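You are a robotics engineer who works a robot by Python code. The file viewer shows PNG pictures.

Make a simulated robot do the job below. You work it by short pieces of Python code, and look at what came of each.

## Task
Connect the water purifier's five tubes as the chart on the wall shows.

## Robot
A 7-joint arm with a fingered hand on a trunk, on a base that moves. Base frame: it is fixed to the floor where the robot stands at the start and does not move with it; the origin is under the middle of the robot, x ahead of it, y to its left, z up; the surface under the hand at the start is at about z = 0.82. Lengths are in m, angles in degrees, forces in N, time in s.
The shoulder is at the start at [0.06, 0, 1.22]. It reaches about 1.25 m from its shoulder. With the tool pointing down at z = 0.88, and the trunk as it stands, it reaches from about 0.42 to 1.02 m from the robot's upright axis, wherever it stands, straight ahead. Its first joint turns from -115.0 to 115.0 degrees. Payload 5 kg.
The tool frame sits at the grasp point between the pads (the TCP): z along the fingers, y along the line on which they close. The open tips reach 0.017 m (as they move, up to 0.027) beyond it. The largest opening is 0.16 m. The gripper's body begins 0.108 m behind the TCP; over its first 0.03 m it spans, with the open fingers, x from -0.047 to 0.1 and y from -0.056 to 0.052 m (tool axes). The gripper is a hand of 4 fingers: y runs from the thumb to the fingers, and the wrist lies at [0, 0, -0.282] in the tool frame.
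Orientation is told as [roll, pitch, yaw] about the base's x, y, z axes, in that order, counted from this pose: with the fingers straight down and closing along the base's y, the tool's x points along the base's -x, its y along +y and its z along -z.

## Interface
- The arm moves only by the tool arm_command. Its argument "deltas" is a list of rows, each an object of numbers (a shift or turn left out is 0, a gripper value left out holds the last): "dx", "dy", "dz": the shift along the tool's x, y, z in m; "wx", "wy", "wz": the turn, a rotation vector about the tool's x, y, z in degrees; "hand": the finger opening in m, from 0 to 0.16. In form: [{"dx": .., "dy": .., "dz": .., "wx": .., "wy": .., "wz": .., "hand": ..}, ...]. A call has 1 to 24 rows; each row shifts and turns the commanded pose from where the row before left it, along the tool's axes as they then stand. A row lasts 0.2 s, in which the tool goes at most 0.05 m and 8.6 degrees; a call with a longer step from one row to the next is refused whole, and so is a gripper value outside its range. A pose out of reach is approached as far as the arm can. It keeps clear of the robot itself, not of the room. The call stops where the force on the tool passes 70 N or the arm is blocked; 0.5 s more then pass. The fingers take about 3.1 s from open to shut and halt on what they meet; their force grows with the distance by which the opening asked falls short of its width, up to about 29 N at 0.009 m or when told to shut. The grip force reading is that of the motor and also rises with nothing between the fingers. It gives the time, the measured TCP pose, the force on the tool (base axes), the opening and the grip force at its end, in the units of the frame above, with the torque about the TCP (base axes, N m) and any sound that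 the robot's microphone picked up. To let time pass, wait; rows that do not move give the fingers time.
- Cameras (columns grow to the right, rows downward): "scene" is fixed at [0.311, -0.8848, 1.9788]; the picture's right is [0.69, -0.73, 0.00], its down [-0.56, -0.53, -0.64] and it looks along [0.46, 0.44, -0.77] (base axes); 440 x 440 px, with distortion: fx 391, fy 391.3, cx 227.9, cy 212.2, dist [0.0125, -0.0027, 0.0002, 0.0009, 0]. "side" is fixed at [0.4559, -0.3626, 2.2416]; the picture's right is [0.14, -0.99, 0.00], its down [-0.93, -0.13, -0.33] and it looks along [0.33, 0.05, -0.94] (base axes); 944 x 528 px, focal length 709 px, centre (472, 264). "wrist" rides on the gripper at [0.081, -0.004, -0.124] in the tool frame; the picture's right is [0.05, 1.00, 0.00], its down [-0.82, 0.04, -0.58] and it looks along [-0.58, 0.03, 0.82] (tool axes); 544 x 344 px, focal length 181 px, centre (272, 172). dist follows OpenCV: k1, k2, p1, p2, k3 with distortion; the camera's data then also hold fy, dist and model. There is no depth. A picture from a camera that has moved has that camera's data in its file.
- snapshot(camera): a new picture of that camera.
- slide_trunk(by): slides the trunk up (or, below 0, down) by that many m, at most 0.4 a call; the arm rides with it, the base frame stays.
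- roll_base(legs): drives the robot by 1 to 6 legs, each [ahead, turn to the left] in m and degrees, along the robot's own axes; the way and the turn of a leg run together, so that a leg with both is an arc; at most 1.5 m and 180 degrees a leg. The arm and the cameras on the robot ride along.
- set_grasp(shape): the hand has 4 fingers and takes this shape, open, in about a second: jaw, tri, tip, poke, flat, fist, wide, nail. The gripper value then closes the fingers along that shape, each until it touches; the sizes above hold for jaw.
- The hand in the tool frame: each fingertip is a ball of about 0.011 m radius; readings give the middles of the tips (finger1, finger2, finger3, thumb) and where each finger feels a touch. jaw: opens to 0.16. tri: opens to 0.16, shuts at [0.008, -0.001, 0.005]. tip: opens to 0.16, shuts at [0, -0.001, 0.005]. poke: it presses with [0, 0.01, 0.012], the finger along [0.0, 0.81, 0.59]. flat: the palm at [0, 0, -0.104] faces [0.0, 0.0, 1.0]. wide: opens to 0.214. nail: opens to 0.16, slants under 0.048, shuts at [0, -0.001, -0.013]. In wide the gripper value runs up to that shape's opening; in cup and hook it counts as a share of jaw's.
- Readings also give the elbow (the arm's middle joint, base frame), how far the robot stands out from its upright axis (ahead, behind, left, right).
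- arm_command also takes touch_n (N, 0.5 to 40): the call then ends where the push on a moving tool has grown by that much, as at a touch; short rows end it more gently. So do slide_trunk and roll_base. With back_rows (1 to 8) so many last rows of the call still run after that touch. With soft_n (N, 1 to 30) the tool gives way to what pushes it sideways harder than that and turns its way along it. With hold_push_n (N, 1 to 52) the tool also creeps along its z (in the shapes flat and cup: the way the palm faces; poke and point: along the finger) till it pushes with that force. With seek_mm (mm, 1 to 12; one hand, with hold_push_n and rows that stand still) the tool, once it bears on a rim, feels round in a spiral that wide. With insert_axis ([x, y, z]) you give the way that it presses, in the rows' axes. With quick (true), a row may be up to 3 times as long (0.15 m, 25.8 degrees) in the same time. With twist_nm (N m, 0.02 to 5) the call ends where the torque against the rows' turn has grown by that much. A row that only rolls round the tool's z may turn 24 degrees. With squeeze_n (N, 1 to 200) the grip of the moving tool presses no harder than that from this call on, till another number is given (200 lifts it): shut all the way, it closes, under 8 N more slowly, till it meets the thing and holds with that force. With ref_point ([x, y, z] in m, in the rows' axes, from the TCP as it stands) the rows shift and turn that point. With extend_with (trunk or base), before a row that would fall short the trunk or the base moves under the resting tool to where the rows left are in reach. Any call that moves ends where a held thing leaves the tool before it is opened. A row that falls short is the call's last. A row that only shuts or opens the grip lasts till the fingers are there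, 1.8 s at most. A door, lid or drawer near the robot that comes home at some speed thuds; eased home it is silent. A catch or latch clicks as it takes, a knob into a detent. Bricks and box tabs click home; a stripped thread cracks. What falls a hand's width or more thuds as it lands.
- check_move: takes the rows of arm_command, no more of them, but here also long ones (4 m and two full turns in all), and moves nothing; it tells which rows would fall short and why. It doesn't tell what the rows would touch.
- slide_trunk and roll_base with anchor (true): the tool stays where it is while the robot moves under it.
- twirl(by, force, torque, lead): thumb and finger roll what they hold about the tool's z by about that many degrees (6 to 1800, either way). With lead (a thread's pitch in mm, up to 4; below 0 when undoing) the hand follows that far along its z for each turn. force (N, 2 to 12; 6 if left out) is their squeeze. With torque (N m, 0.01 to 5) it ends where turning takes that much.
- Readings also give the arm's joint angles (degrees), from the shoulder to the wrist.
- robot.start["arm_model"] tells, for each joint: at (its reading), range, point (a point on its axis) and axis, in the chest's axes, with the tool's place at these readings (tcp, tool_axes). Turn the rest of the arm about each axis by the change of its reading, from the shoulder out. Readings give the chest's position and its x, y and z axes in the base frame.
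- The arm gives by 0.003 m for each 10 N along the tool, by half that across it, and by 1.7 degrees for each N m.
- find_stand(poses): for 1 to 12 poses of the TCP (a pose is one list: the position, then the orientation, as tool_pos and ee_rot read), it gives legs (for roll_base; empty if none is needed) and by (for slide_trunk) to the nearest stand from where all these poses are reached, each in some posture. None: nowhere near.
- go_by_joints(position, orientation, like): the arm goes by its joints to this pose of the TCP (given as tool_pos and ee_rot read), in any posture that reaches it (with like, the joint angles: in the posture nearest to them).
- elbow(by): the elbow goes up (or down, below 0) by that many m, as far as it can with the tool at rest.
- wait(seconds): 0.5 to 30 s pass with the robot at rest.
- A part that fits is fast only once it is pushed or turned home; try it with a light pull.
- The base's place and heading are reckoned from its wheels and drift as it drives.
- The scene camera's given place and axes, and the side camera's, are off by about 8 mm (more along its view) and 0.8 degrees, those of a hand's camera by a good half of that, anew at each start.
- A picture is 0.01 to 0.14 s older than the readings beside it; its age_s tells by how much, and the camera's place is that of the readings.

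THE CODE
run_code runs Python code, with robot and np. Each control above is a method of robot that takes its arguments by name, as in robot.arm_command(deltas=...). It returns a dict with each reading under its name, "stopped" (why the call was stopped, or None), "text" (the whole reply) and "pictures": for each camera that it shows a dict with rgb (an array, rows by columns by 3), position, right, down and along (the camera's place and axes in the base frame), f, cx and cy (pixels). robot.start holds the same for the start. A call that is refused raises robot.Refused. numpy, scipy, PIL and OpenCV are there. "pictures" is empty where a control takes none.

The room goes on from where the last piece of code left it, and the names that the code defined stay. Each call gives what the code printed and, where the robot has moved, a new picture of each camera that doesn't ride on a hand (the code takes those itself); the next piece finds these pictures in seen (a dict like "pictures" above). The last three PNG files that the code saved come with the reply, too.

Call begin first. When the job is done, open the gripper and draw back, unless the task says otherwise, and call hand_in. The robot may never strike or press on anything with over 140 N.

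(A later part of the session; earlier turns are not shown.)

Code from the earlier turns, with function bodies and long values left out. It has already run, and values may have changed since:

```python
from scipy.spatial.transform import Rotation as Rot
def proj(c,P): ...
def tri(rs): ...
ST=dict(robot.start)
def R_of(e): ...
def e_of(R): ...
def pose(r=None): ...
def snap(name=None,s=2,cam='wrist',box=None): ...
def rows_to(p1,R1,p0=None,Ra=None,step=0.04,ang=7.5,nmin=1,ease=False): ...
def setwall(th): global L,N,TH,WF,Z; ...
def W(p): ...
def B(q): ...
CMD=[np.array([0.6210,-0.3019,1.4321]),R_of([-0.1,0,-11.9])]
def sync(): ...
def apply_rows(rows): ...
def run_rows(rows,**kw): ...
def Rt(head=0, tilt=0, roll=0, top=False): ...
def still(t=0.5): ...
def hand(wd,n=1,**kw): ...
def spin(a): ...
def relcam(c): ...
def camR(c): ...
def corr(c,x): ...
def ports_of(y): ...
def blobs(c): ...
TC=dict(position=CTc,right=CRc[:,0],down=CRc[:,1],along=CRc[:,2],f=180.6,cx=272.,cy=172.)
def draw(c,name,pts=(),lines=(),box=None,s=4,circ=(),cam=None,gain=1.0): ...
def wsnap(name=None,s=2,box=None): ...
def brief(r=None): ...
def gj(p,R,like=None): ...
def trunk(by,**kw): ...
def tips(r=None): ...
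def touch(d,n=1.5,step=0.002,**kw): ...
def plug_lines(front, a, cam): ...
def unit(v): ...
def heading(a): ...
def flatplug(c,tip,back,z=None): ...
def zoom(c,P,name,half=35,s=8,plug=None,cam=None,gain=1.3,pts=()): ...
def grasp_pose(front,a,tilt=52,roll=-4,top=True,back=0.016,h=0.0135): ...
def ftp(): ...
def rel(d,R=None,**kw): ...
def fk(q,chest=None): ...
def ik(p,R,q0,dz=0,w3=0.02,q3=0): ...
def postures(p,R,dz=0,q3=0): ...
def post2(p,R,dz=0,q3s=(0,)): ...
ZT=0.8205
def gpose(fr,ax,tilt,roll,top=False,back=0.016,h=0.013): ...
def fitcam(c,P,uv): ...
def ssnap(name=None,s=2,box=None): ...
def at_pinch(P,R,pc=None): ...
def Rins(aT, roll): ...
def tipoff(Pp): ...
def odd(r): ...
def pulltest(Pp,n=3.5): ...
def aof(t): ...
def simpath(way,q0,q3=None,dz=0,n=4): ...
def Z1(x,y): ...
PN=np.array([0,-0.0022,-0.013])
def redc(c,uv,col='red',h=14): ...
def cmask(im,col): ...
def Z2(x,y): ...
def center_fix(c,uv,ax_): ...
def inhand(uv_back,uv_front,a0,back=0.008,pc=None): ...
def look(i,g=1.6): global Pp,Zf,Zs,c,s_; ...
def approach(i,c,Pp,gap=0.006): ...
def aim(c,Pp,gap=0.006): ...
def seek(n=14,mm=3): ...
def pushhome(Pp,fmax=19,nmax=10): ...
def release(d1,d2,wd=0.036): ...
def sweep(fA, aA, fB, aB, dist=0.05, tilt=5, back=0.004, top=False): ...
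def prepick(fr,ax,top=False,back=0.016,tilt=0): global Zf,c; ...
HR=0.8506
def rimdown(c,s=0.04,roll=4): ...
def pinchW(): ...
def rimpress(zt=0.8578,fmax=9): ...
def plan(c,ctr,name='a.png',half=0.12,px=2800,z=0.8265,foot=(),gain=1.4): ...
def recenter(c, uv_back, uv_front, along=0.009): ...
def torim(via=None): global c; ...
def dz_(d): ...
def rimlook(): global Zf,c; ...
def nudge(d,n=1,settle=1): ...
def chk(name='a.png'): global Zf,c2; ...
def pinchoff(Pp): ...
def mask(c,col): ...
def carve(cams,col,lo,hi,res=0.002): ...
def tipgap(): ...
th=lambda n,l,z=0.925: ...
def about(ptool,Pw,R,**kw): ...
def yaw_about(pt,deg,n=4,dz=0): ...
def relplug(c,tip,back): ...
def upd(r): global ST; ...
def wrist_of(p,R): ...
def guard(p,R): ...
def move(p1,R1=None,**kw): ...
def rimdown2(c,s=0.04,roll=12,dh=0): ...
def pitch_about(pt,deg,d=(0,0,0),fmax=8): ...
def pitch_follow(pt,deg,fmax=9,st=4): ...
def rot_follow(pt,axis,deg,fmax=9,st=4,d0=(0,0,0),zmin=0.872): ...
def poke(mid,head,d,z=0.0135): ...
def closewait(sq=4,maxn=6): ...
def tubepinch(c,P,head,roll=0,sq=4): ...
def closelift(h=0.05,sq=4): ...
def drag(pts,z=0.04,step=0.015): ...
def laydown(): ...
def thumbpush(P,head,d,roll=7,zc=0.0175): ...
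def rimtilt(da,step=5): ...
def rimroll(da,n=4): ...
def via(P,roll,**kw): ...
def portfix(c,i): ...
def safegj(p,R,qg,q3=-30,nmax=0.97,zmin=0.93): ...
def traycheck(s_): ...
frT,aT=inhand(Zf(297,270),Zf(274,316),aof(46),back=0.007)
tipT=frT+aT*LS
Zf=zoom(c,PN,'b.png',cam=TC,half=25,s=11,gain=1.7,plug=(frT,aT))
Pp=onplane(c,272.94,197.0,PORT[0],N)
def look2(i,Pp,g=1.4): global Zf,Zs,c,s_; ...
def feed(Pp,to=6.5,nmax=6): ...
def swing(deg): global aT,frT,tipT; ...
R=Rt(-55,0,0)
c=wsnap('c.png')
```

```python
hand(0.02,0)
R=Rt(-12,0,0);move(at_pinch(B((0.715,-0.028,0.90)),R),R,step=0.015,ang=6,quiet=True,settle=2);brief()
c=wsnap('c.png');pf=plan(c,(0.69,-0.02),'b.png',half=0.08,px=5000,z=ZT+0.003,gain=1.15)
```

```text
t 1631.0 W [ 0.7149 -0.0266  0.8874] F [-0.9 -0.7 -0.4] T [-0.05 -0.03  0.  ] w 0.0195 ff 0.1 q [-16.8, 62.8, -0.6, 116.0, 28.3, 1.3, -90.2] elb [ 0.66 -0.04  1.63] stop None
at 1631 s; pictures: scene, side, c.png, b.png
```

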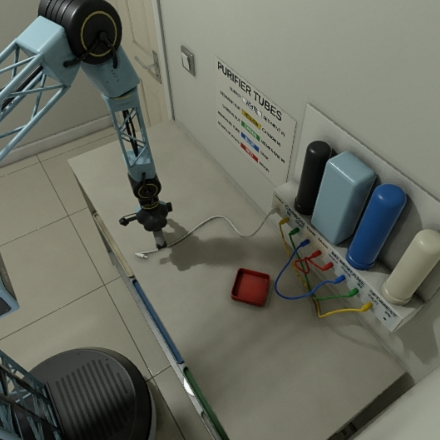

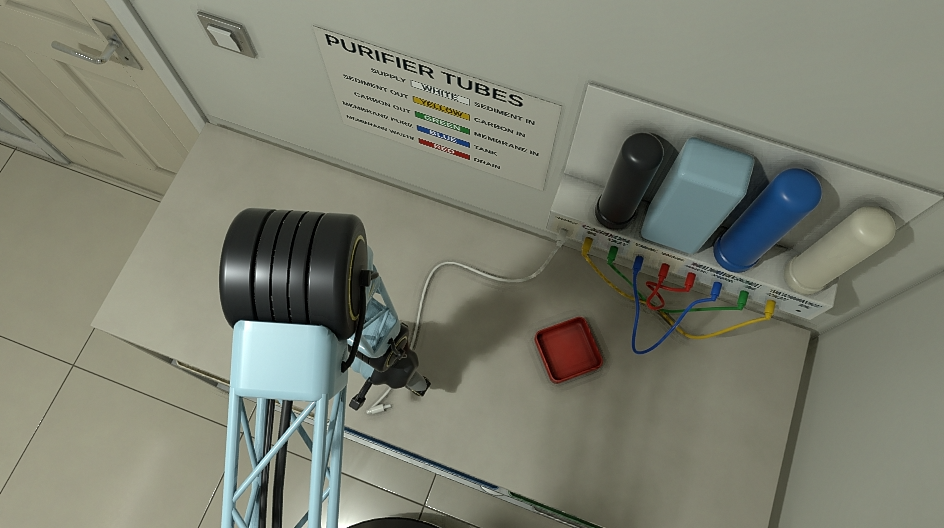

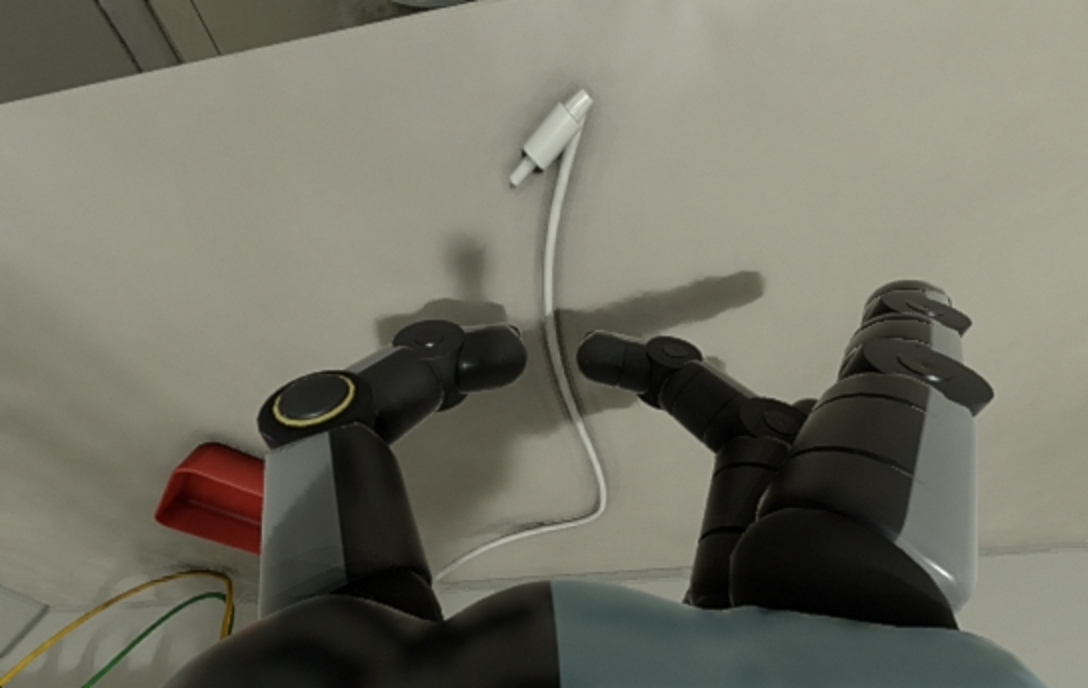

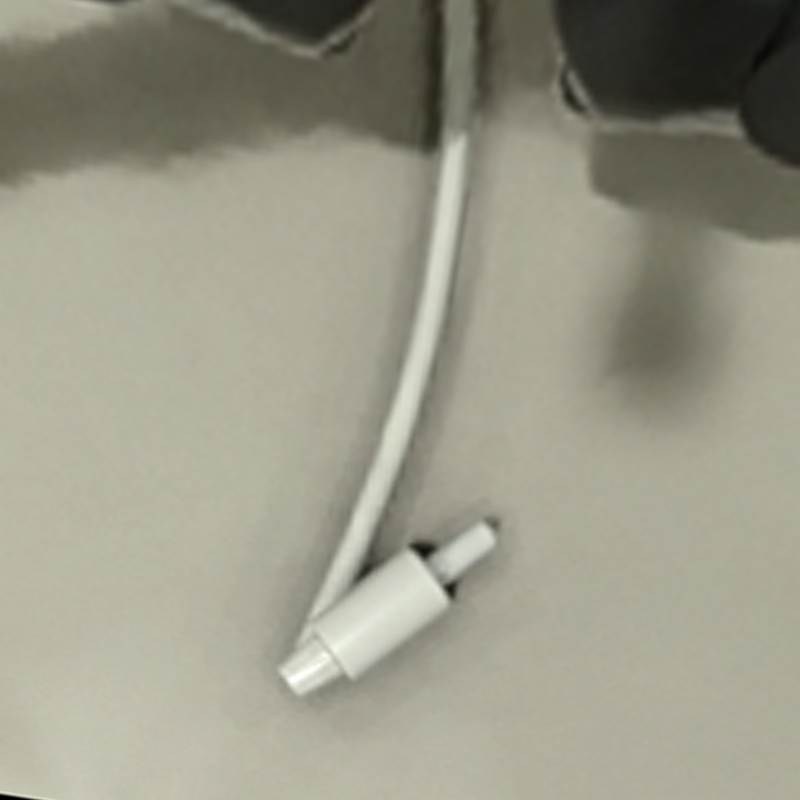

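```python
P=pf(421,350);print(W(P))
ok=tubepinch(c,P,-14);print(ok)
if ok:
    R=Rt(0,0,0);move(at_pinch(B((0.735,-0.05,ZT+0.085)),R),R,step=0.008,ang=4,quiet=True,settle=3);brief();print(tipgap())
c=wsnap('c.png')
```

```text
[ 0.7    -0.0242  0.8285]
True [0.8352 0.8322 0.8316 0.8329] [None, None, None, [0.0007, -0.0216, -0.0023]]
closing [31.6, 23.2] ff 4.4 [0.  0.9 3.9]
gap 23.2 [ 0.4 -0.5  0.3]
True
t 1641.1 W [ 0.7353 -0.0474  0.8918] F [-0.3  0.4  0. ] T [ 0.01 -0.02 -0.03] w 0.0001 ff 3.9 q [-14.7, 62.6, -1.3, 114.3, 18.5, 3.4, -94.7] elb [ 0.67 -0.05  1.63] stop None
23.2
at 1642 s; pictures: scene, side, c.png
```

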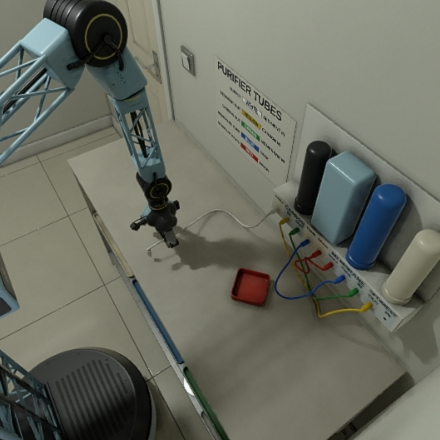

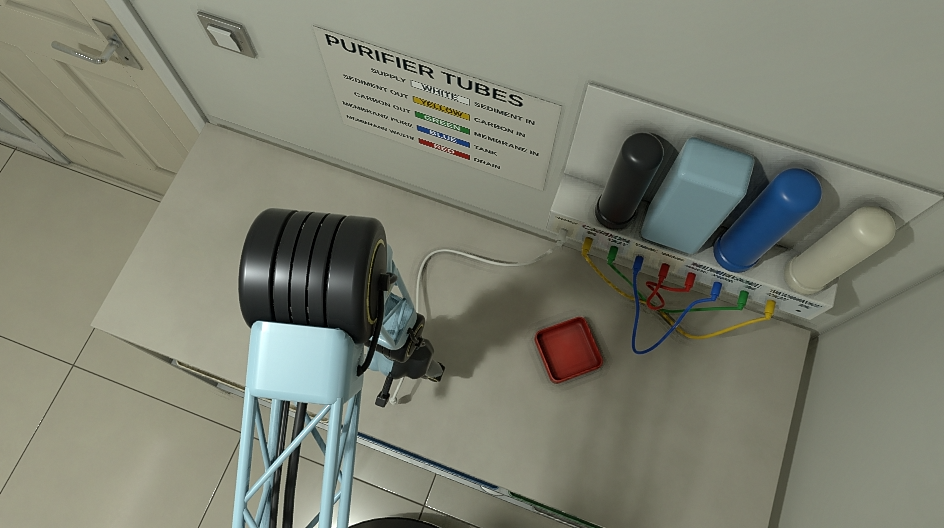

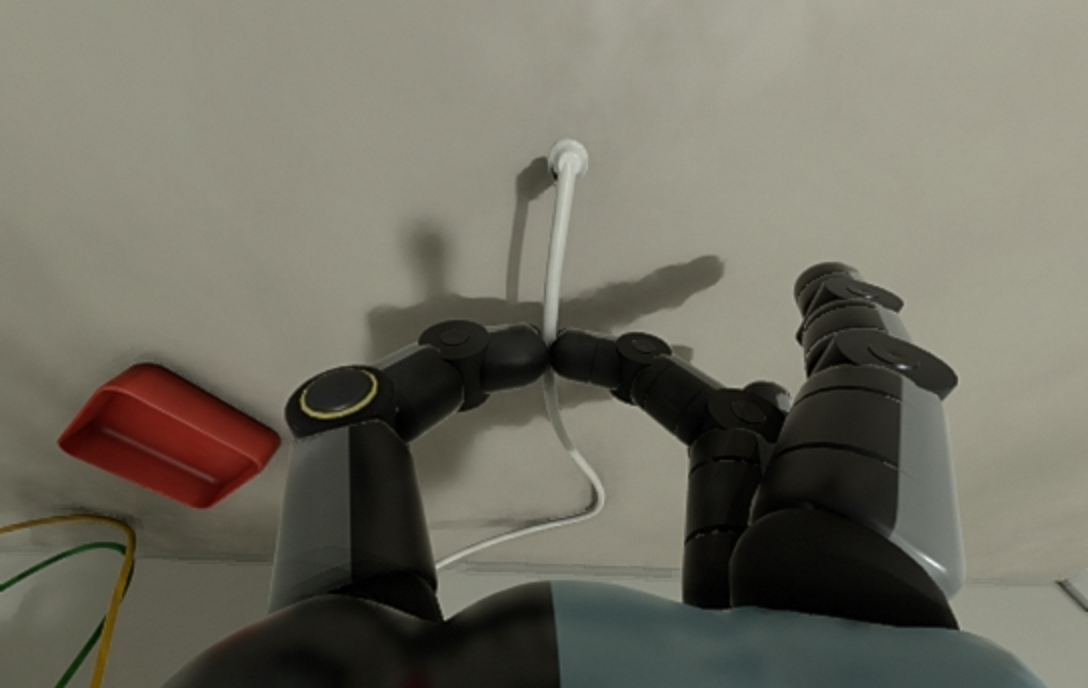

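```python
R=Rt(50,0,0);move(at_pinch(B((0.765,-0.135,ZT+0.085)),R),R,step=0.008,ang=4,quiet=True,settle=4);brief();print(tipgap())
c=wsnap('a.png')
for P in [(0.765,-0.135,0.066),(0.768,-0.118,0.058),(0.771,-0.103,0.044),(0.773,-0.092,0.028)]:
    move(at_pinch(B((P[0],P[1],ZT+P[2])),R),R,step=0.004,quiet=True,settle=0)
run_rows([{}]*2);print(tipgap(),W(ST['wrist_force']));c=wsnap('c.png')
```

```text
t 1648.0 W [ 0.7633 -0.1323  0.8913] F [1.3 0.2 0. ] T [ 0.01 -0.01  0.01] w 0.0001 ff 4.6 q [-3.2, 63.0, 1.2, 112.0, -12.8, 5.3, -123.9] elb [ 0.68 -0.14  1.63] stop None
23.2
23.2 [-0.1552 -0.2364  0.    ]
at 1656 s; pictures: scene, side, a.png, c.png
```

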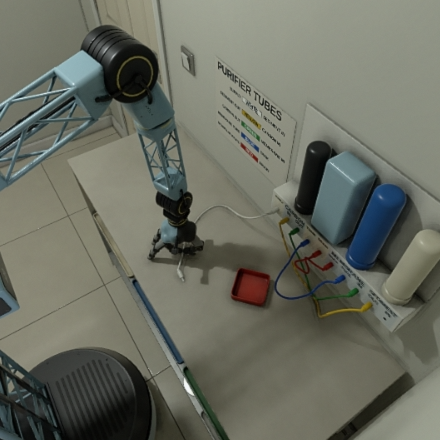

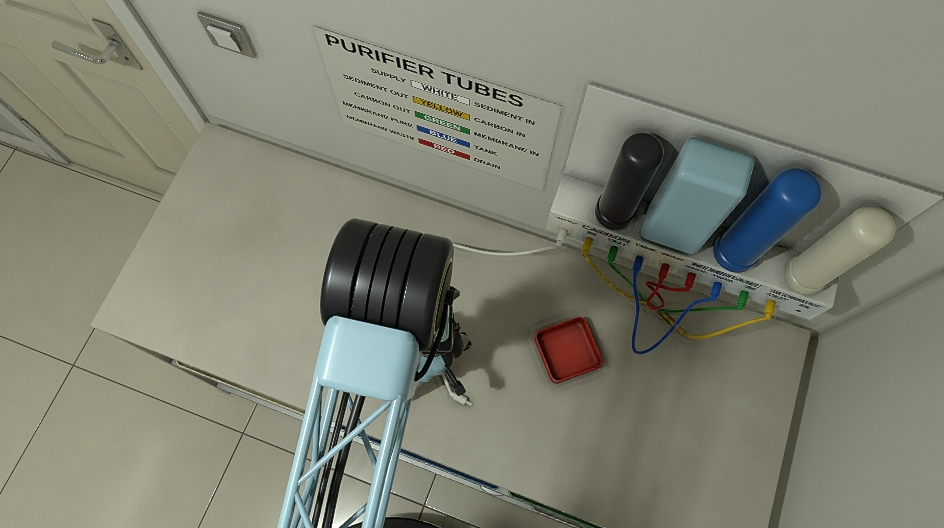

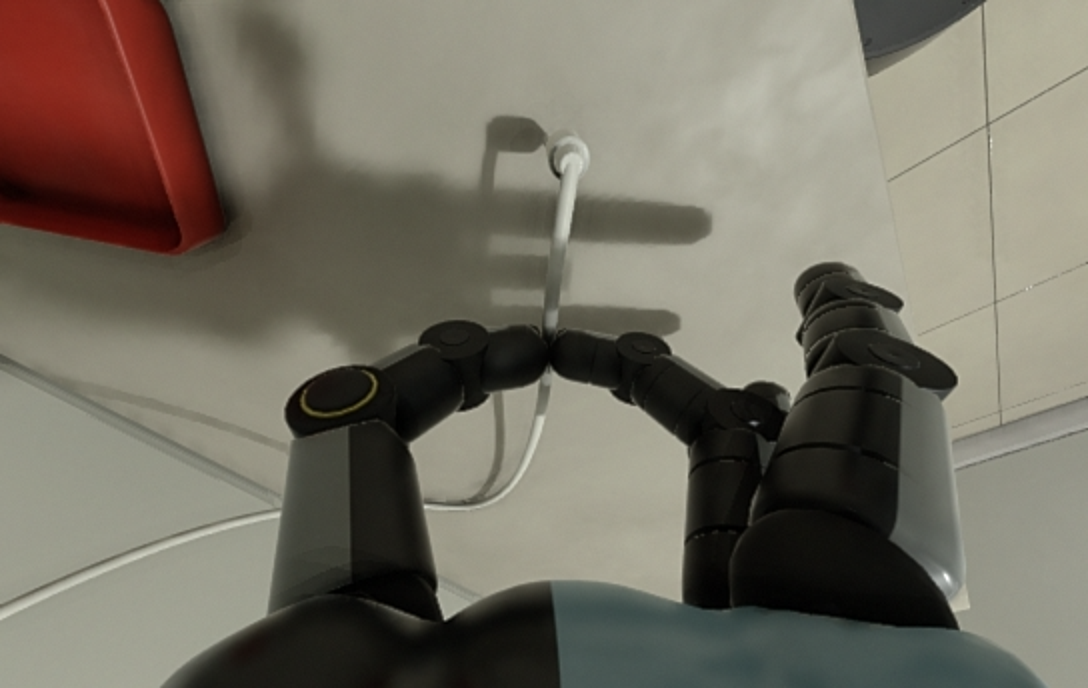

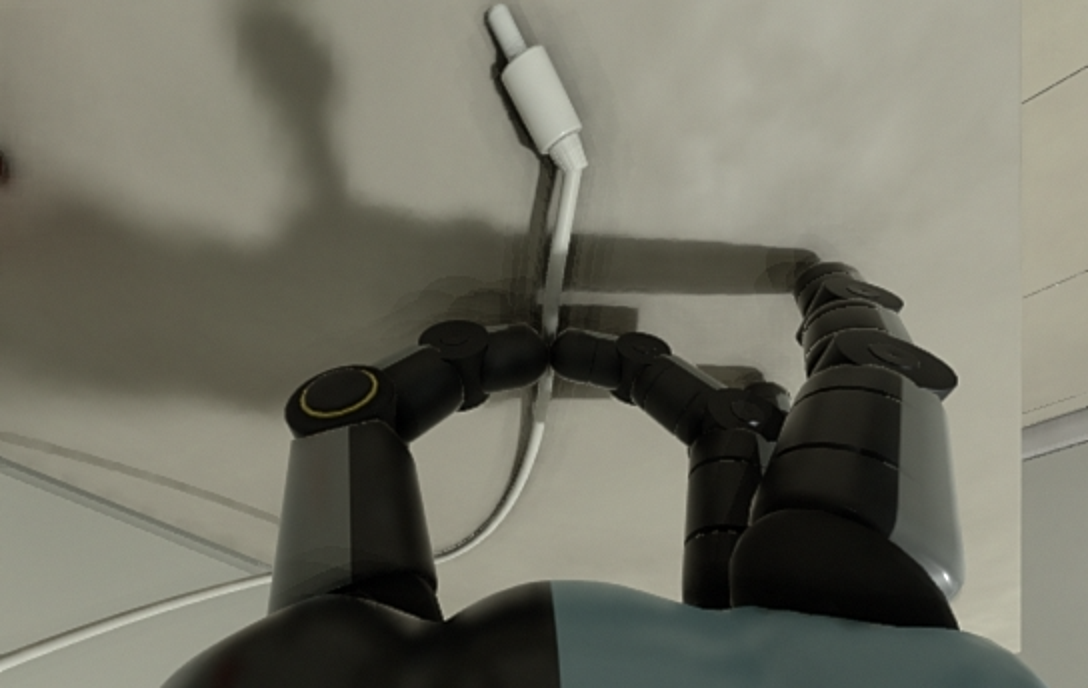

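```python
laydown();sync();hand(0.028,0);brief()
for h in (0,-50,-105):
    R=Rt(h,0,0);move(at_pinch(B((0.74,-0.15,0.93)),R),R,step=0.015,ang=7,quiet=True,settle=0);brief()
run_rows([{}]*2)
c=wsnap('c.png');pf=plan(c,(0.73,-0.15),'b.png',half=0.1,px=4400,gain=1.15)
```

```text
t 1659.9 W [ 0.7698 -0.0898  0.8889] F [ 0.9  0.6 -0.2] T [0.02 0.   0.02] w 0.0262 ff 0.0 q [-7.2, 63.5, 1.6, 110.3, -13.2, 6.6, -119.4] elb [ 0.68 -0.11  1.62] stop None
t 1662.1 W [ 0.7396 -0.1484  0.9153] F [-0.3  0.4  0.2] T [-0.03  0.    0.02] w 0.0264 ff 0.1 q [-2.9, 59.7, -0.5, 117.1, 6.9, 3.1, -94.3] elb [ 0.67 -0.15  1.65] stop None
t 1664.1 W [ 0.74   -0.149   0.9176] F [0.  0.  0.4] T [-0.    0.01  0.01] w 0.0264 ff 0.1 q [-4.8, 59.6, -2.5, 116.9, 29.8, 4.1, -66.4] elb [ 0.67 -0.14  1.65] stop None
t 1666.5 W [ 0.7411 -0.1502  0.9156] F [ 0.4 -0.1  0.6] T [ 0.    0.   -0.02] w 0.0264 ff 0.1 q [-8.6, 60.0, -6.9, 116.6, 58.2, 7.1, -37.9] elb [ 0.67 -0.11  1.65] stop None
at 1667 s; pictures: scene, side, c.png, b.png
```

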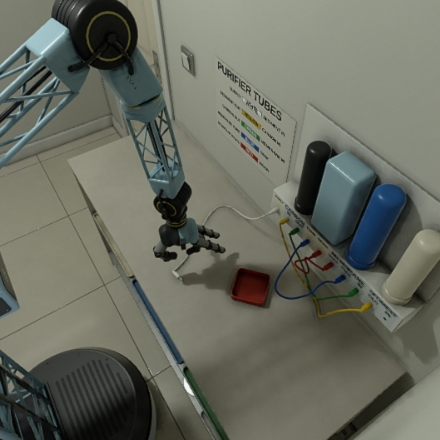

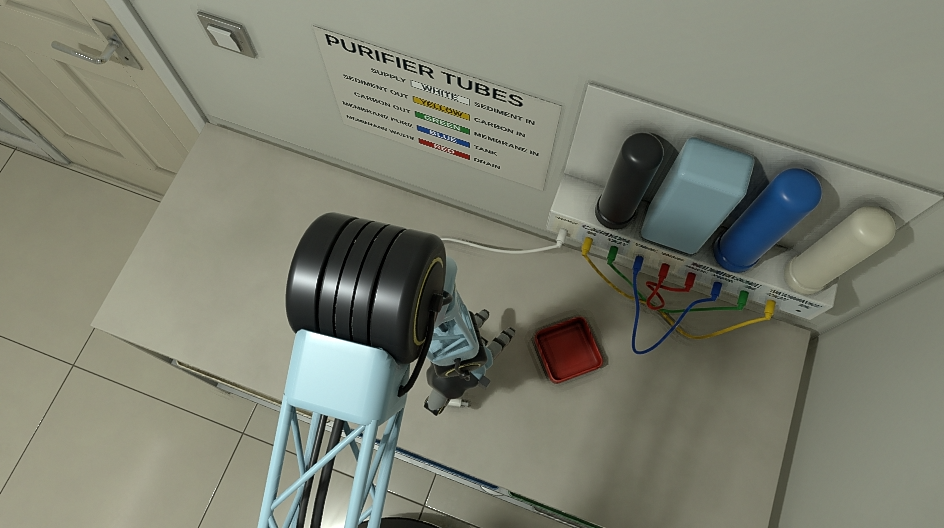

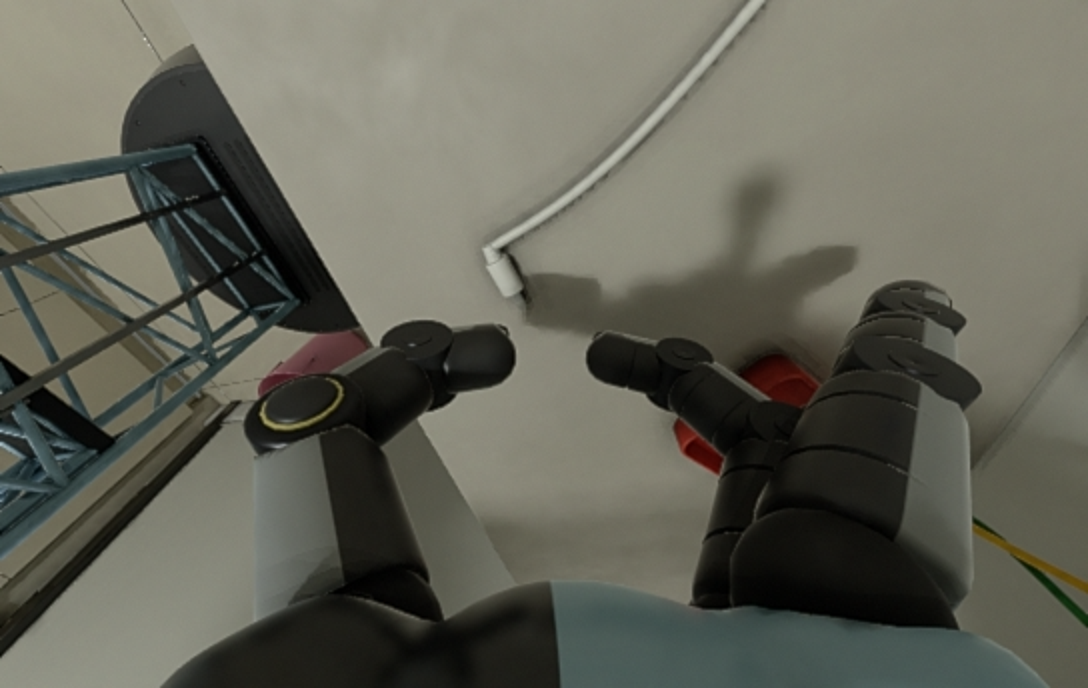

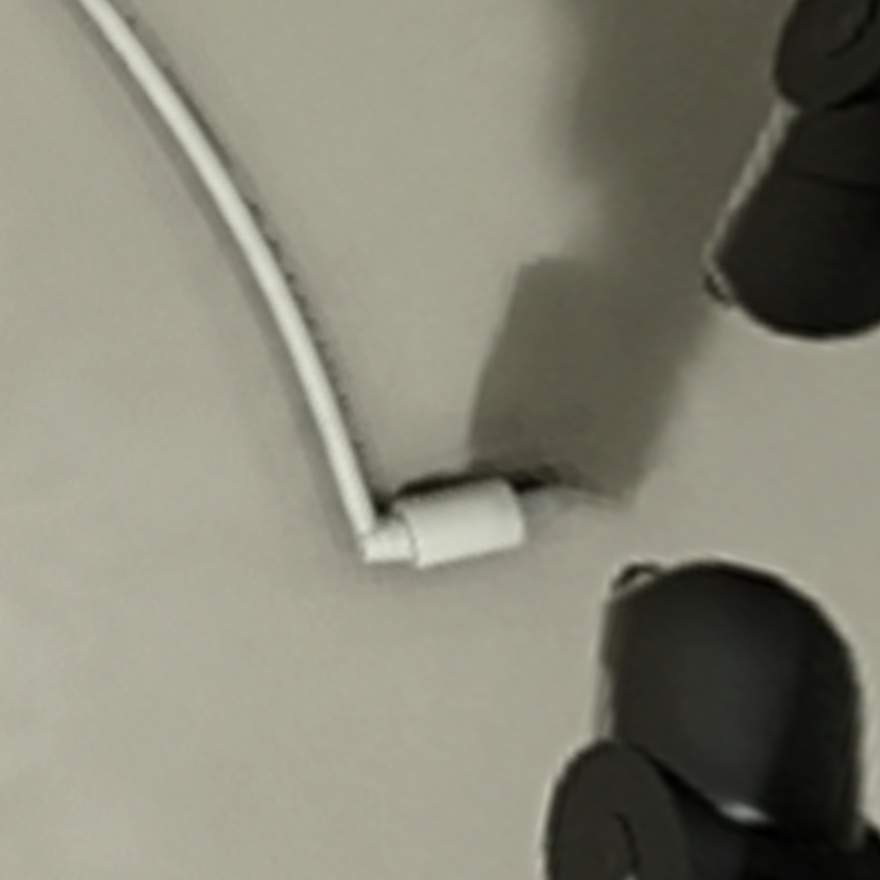

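```python
fr=pf(517,512);ax=unit(pf(517,512)-pf(410,536));print(W(fr),heading(ax))
prepick(fr,ax,back=0.015);brief();c2=wsnap('c.png')
```

```text
[ 0.7136 -0.1675  0.8285] -77.35784767211022
True [0.8356 0.8312 0.8352 0.8329] [None, None, None, [-0.0002, -0.0274, -0.0013]]
a.png origin (np.int64(242), np.int64(151)) scale 10
t 1672.0 W [ 0.7134 -0.1526  0.8191] F [ 0.5 -0.5  0.9] T [0.02 0.02 0.02] w 0.0267 ff 0.1 q [2.2, 71.0, 4.3, 113.4, 40.9, -6.0, -54.4] elb [ 0.7  -0.19  1.56] stop stopped in row 14: the force on the tool changed by as much as was asked; the commanded pose now lies on the row's line, as far along as the tool got
at 1672 s; pictures: scene, side, a.png, c.png
```

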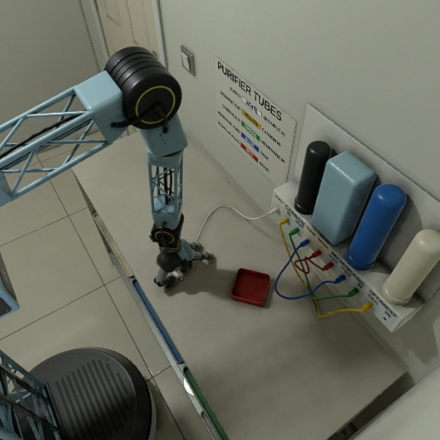

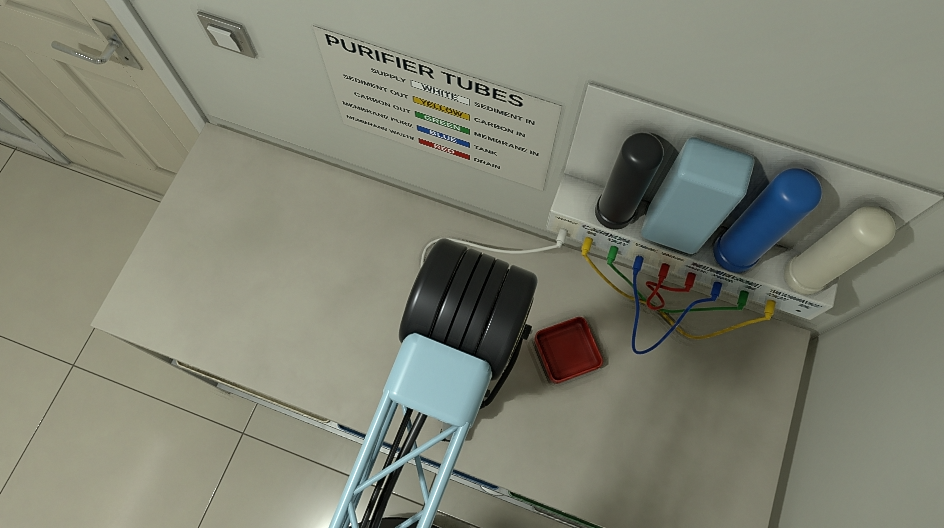

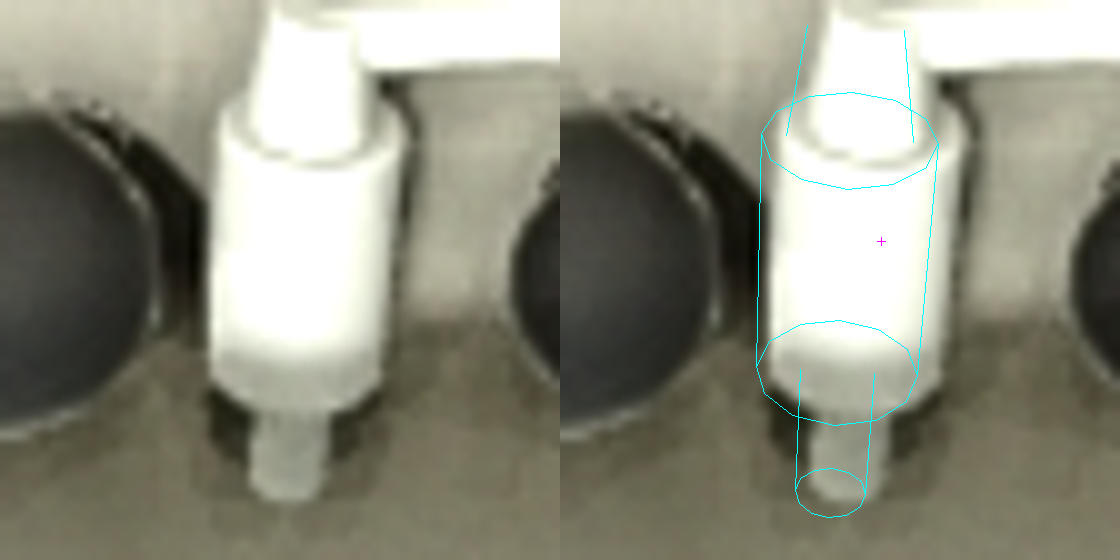

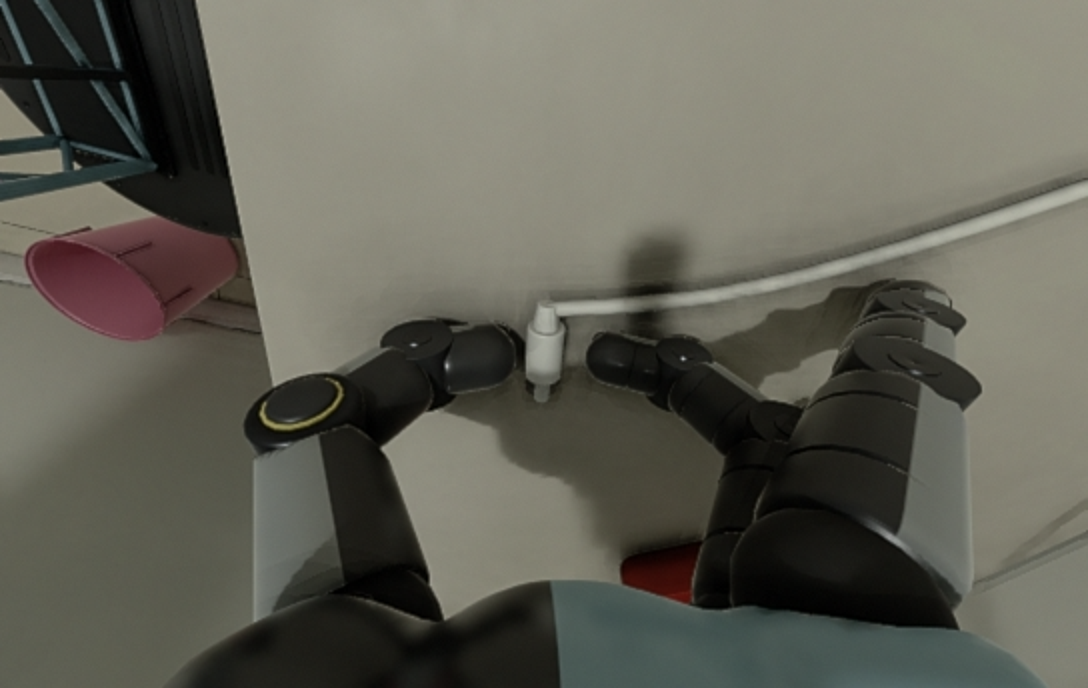

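```python
recenter(c,Zf(312,122),Zf(296,358),along=0.0095)
ok=closelift(0.04);print(ok)
c=wsnap('c.png');Zf=zoom(c,PN,'b.png',cam=TC,half=28,s=10,gain=1.3,pts=[PN])
pf=plan(c,(0.83,-0.31),'a.png',half=0.12,px=3600,z=HR,gain=1.5)
```

```text
shift [-0.0021  0.0028  0.    ] len 0.024100632579942455
True [0.8363 0.8319 0.8359 0.8337]
closing [35.1, 34.0] ff 4.3 [2.9 1.5 4.7]
   w 0.0091 ff 4.3 [[0.0299, 0.1146, -0.0051], [-0.0002, 0.0148, -0.0128], [-0.0293, 0.1139, -0.0058], [-0.0004, -0.0192, -0.0142]] [[0.0298, 0.1134, 0.0041], [-0.0006, 0.0051, -0.0108], [-0.0303, 0.1134, 0.0035], [0.0002, -0.0096, -0.0114]]
   w 0.0084 ff 4.0 [[0.0298, 0.1054, -0.0014], [0.0009, 0.014, -0.0114], [-0.0299, 0.1049, -0.0004], [-0.0004, -0.0192, -0.0142]] [None, [0.0003, 0.0052, -0.01], None, [0.0004, -0.0089, -0.0107]]
True
b.png origin (np.int64(245), np.int64(151)) scale 10
at 1678 s; pictures: scene, side, c.png, b.png, a.png
```

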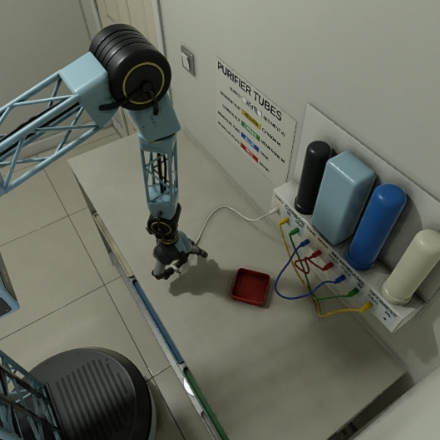

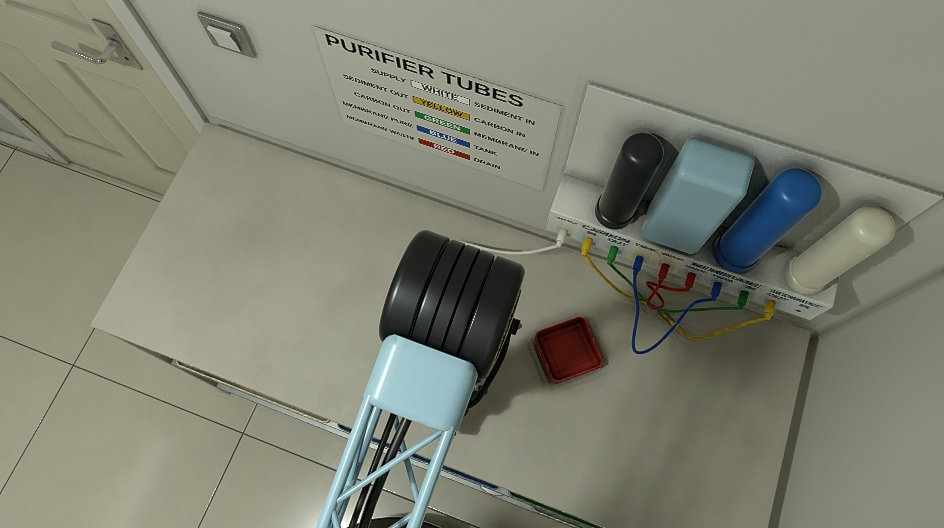

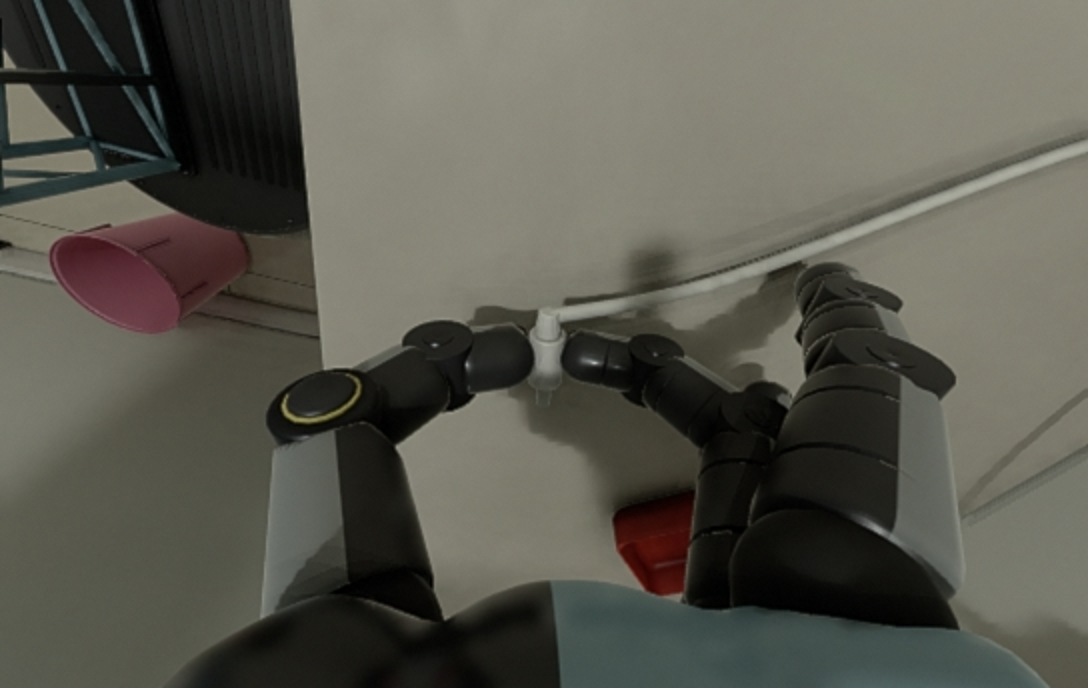

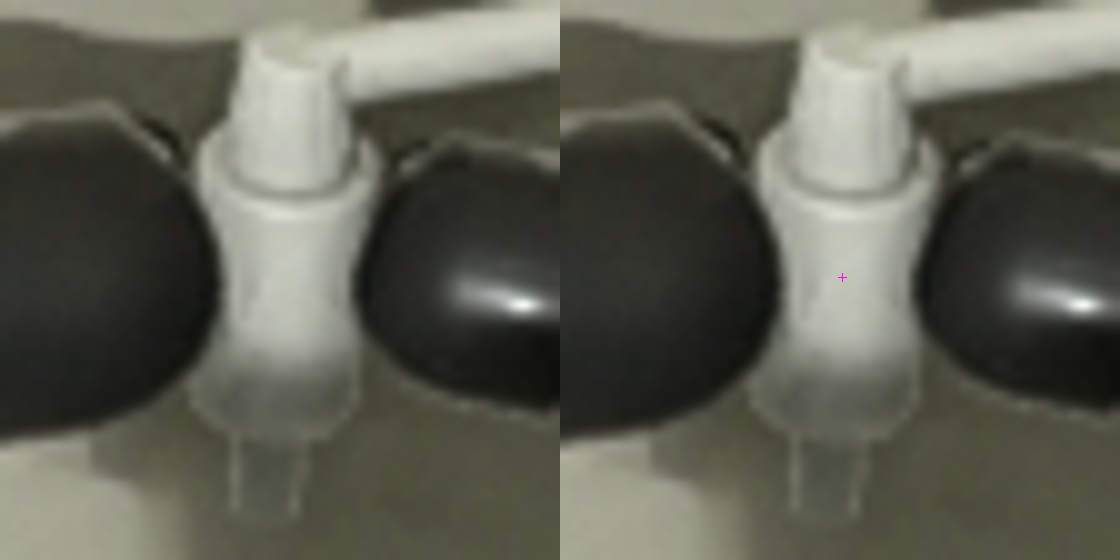

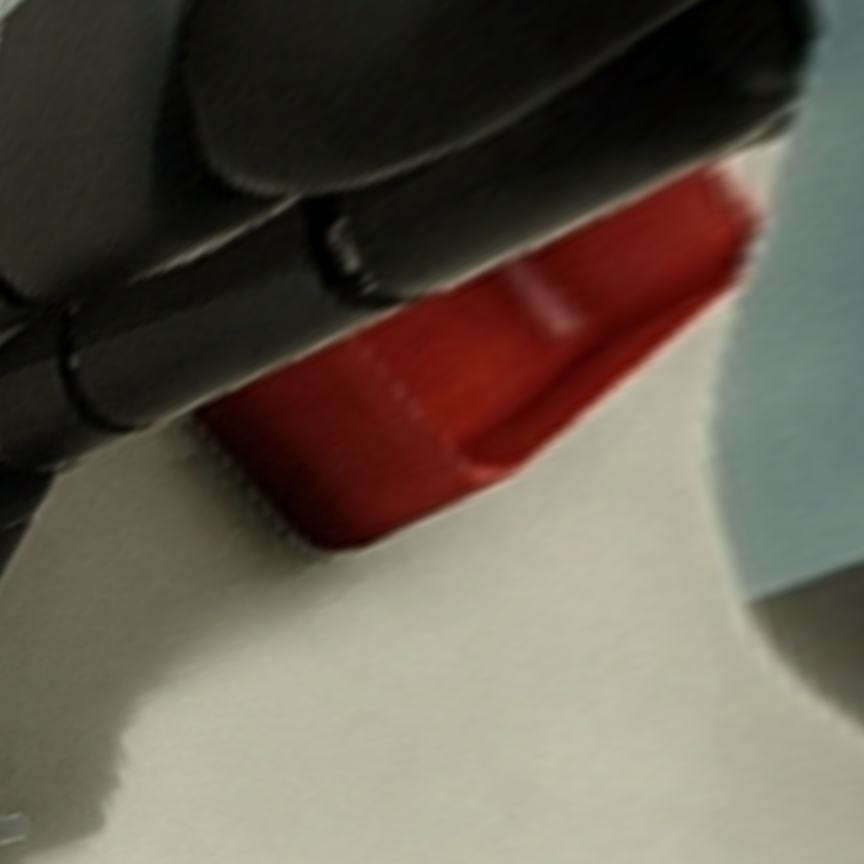

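```python
RF0=B((0.8195,-0.3305,HR));rax=np.cos(np.radians(-50))*N+np.sin(np.radians(-50))*L
run_rows([{}],squeeze_n=6)
for P,h,ro in [((0.735,-0.22,0.877),-68,12),((0.78,-0.30,0.879),-56,20)]:
    R=Rt(h,0,ro);r=move(at_pinch(B(P),R),R,step=0.008,ang=4,quiet=True,settle=0);brief()
R=Rt(heading(rax),0,20);move(at_pinch(RF0+rax*0.028+Z*0.028,R),R,step=0.008,ang=4,quiet=True,settle=2);brief();ftp()
c=wsnap('c.png');pf=plan(c,(0.85,-0.34),'b.png',half=0.1,px=4500,z=HR,gain=1.5)
Zf=zoom(c,PN,'a.png',cam=TC,half=28,s=10,gain=1.3,pts=[PN])
```

```text
t 1681.0 W [ 0.7399 -0.2191  0.8659] F [ 0.4 -0.4 -0.4] T [-0.03 -0.01  0.02] w 0.0083 ff 5.8 q [22.7, 67.7, 14.6, 119.6, 20.6, -17.1, -60.3] elb [ 0.66 -0.35  1.59] stop None
t 1683.8 W [ 0.7869 -0.2963  0.8697] F [-0.9  0.1 -0.7] T [-0.03 -0.01 -0.03] w 0.0083 ff 5.7 q [38.7, 70.2, 20.0, 112.7, 3.0, -9.6, -70.1] elb [ 0.6  -0.46  1.57] stop None
t 1686.9 W [ 0.8446 -0.3471  0.8669] F [ 0.8 -0.1 -0.3] T [-0.01 -0.03  0.02] w 0.0083 ff 6.0 q [39.9, 71.7, 20.2, 101.4, -1.4, 2.2, -72.9] elb [ 0.6  -0.47  1.56] stop None
   w 0.0083 ff 6.0 [[0.0293, 0.0952, 0.0042], [0.0009, 0.014, -0.0114], [-0.0297, 0.0948, 0.0048], [-0.0004, -0.0192, -0.0142]] [None, [0.0, 0.0053, -0.0107], None, [-0.0002, -0.0085, -0.0111]]
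a.png origin (np.int64(245), np.int64(151)) scale 10
at 1687 s; pictures: scene, side, c.png, b.png, a.png
```

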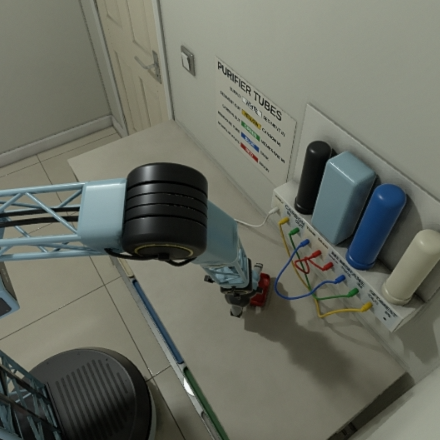

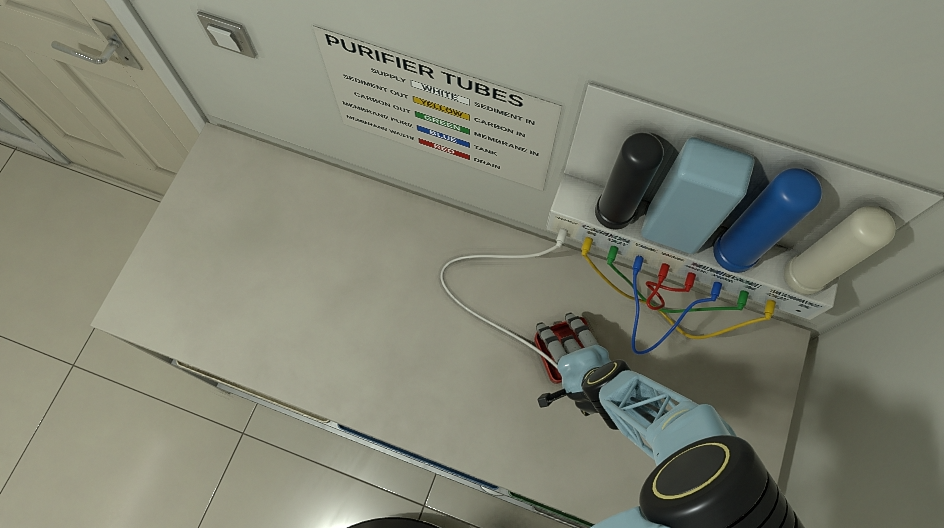

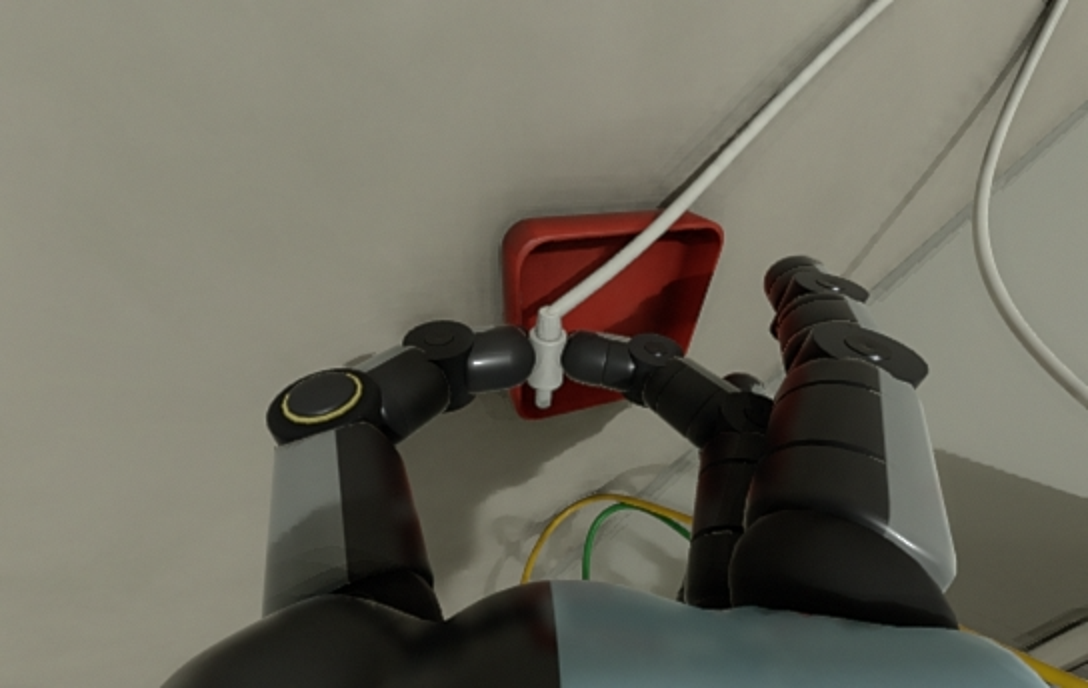

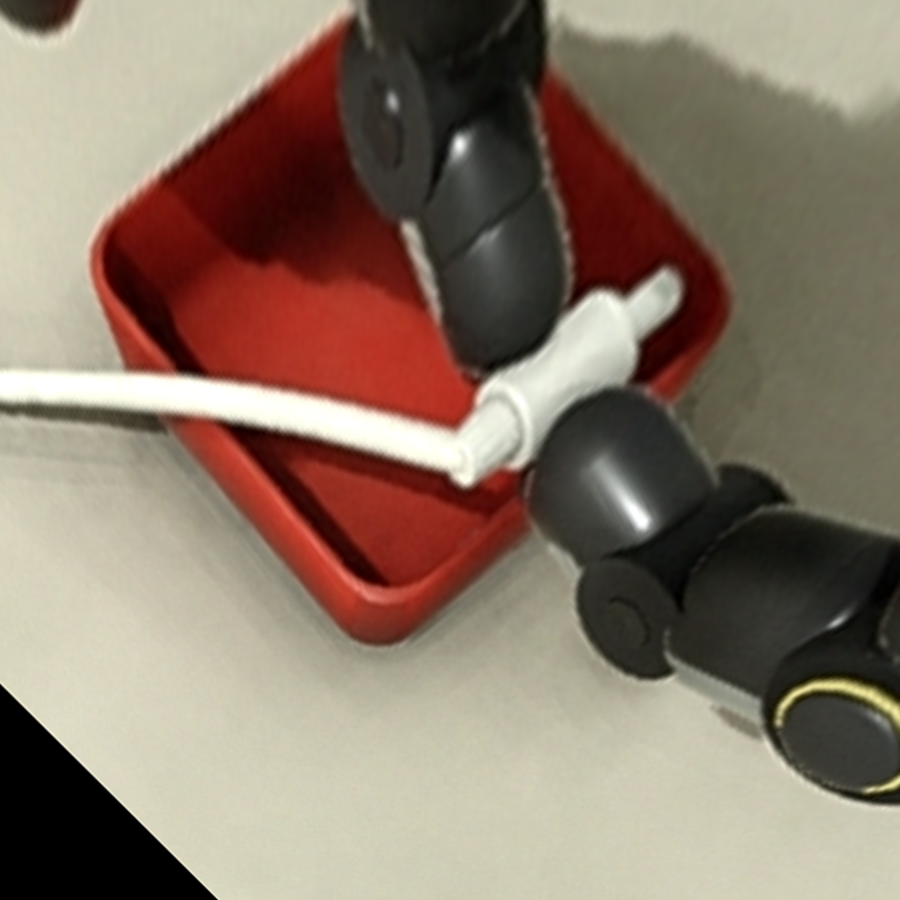

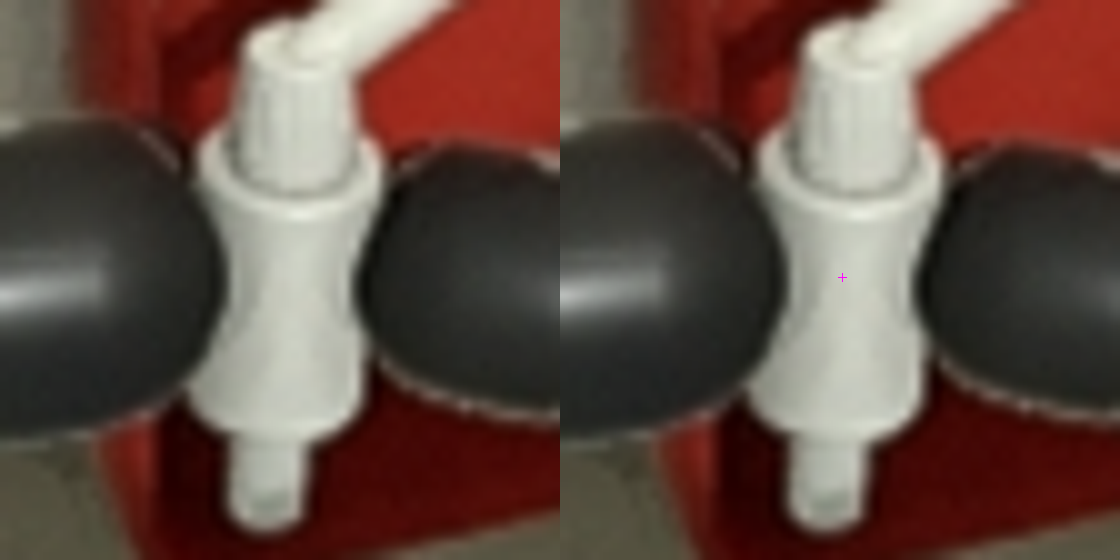

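```python
RF0=pf(425,577);RF0[2]=HR;R1_=pf(705,345);R1_[2]=HR;rax=unit(R1_-RF0);print(W(RF0),heading(rax))
draw(c,'a.png',pts=[RF0+rax*s for s in(0,0.008,0.016,0.024,0.065,0.075)],box=(230,100,300,220),s=8,gain=1.5)
rimdown2(c,0.032,20);brief();rimlook();c=wsnap('c.png');print(tips())
```

```text
[ 0.8218 -0.3344  0.8506] -50.35582504285518
True lat 0.0000 z 0.8563
   w 0.0087 ff 5.9 [[0.0306, 0.0932, 0.0052], [-0.0002, 0.0136, -0.0119], [-0.0299, 0.0941, 0.0056], [-0.0004, -0.0192, -0.0142]] [None, [-0.0003, 0.0039, -0.0102], None, [0.0001, -0.0092, -0.0116]]
t 1690.8 W [ 0.8462 -0.357   0.8494] F [0.1 0.9 1.3] T [-0.01  0.03  0.04] w 0.0087 ff 5.9 q [40.5, 73.8, 20.1, 99.5, -2.2, 2.4, -73.4] elb [ 0.6  -0.48  1.54] stop stopped in row 12: the force on the tool changed by as much as was asked; the commanded pose now lies on the row's line, as far along as the tool got
b.png origin (np.int64(248), np.int64(154)) scale 11
[[ 0.8952 -0.2762  0.8761]
 [ 0.853  -0.3515  0.8652]
 [ 0.9347 -0.322   0.8763]
 [ 0.8289 -0.3719  0.8562]]
at 1691 s; pictures: scene, side, a.png, b.png, c.png
```

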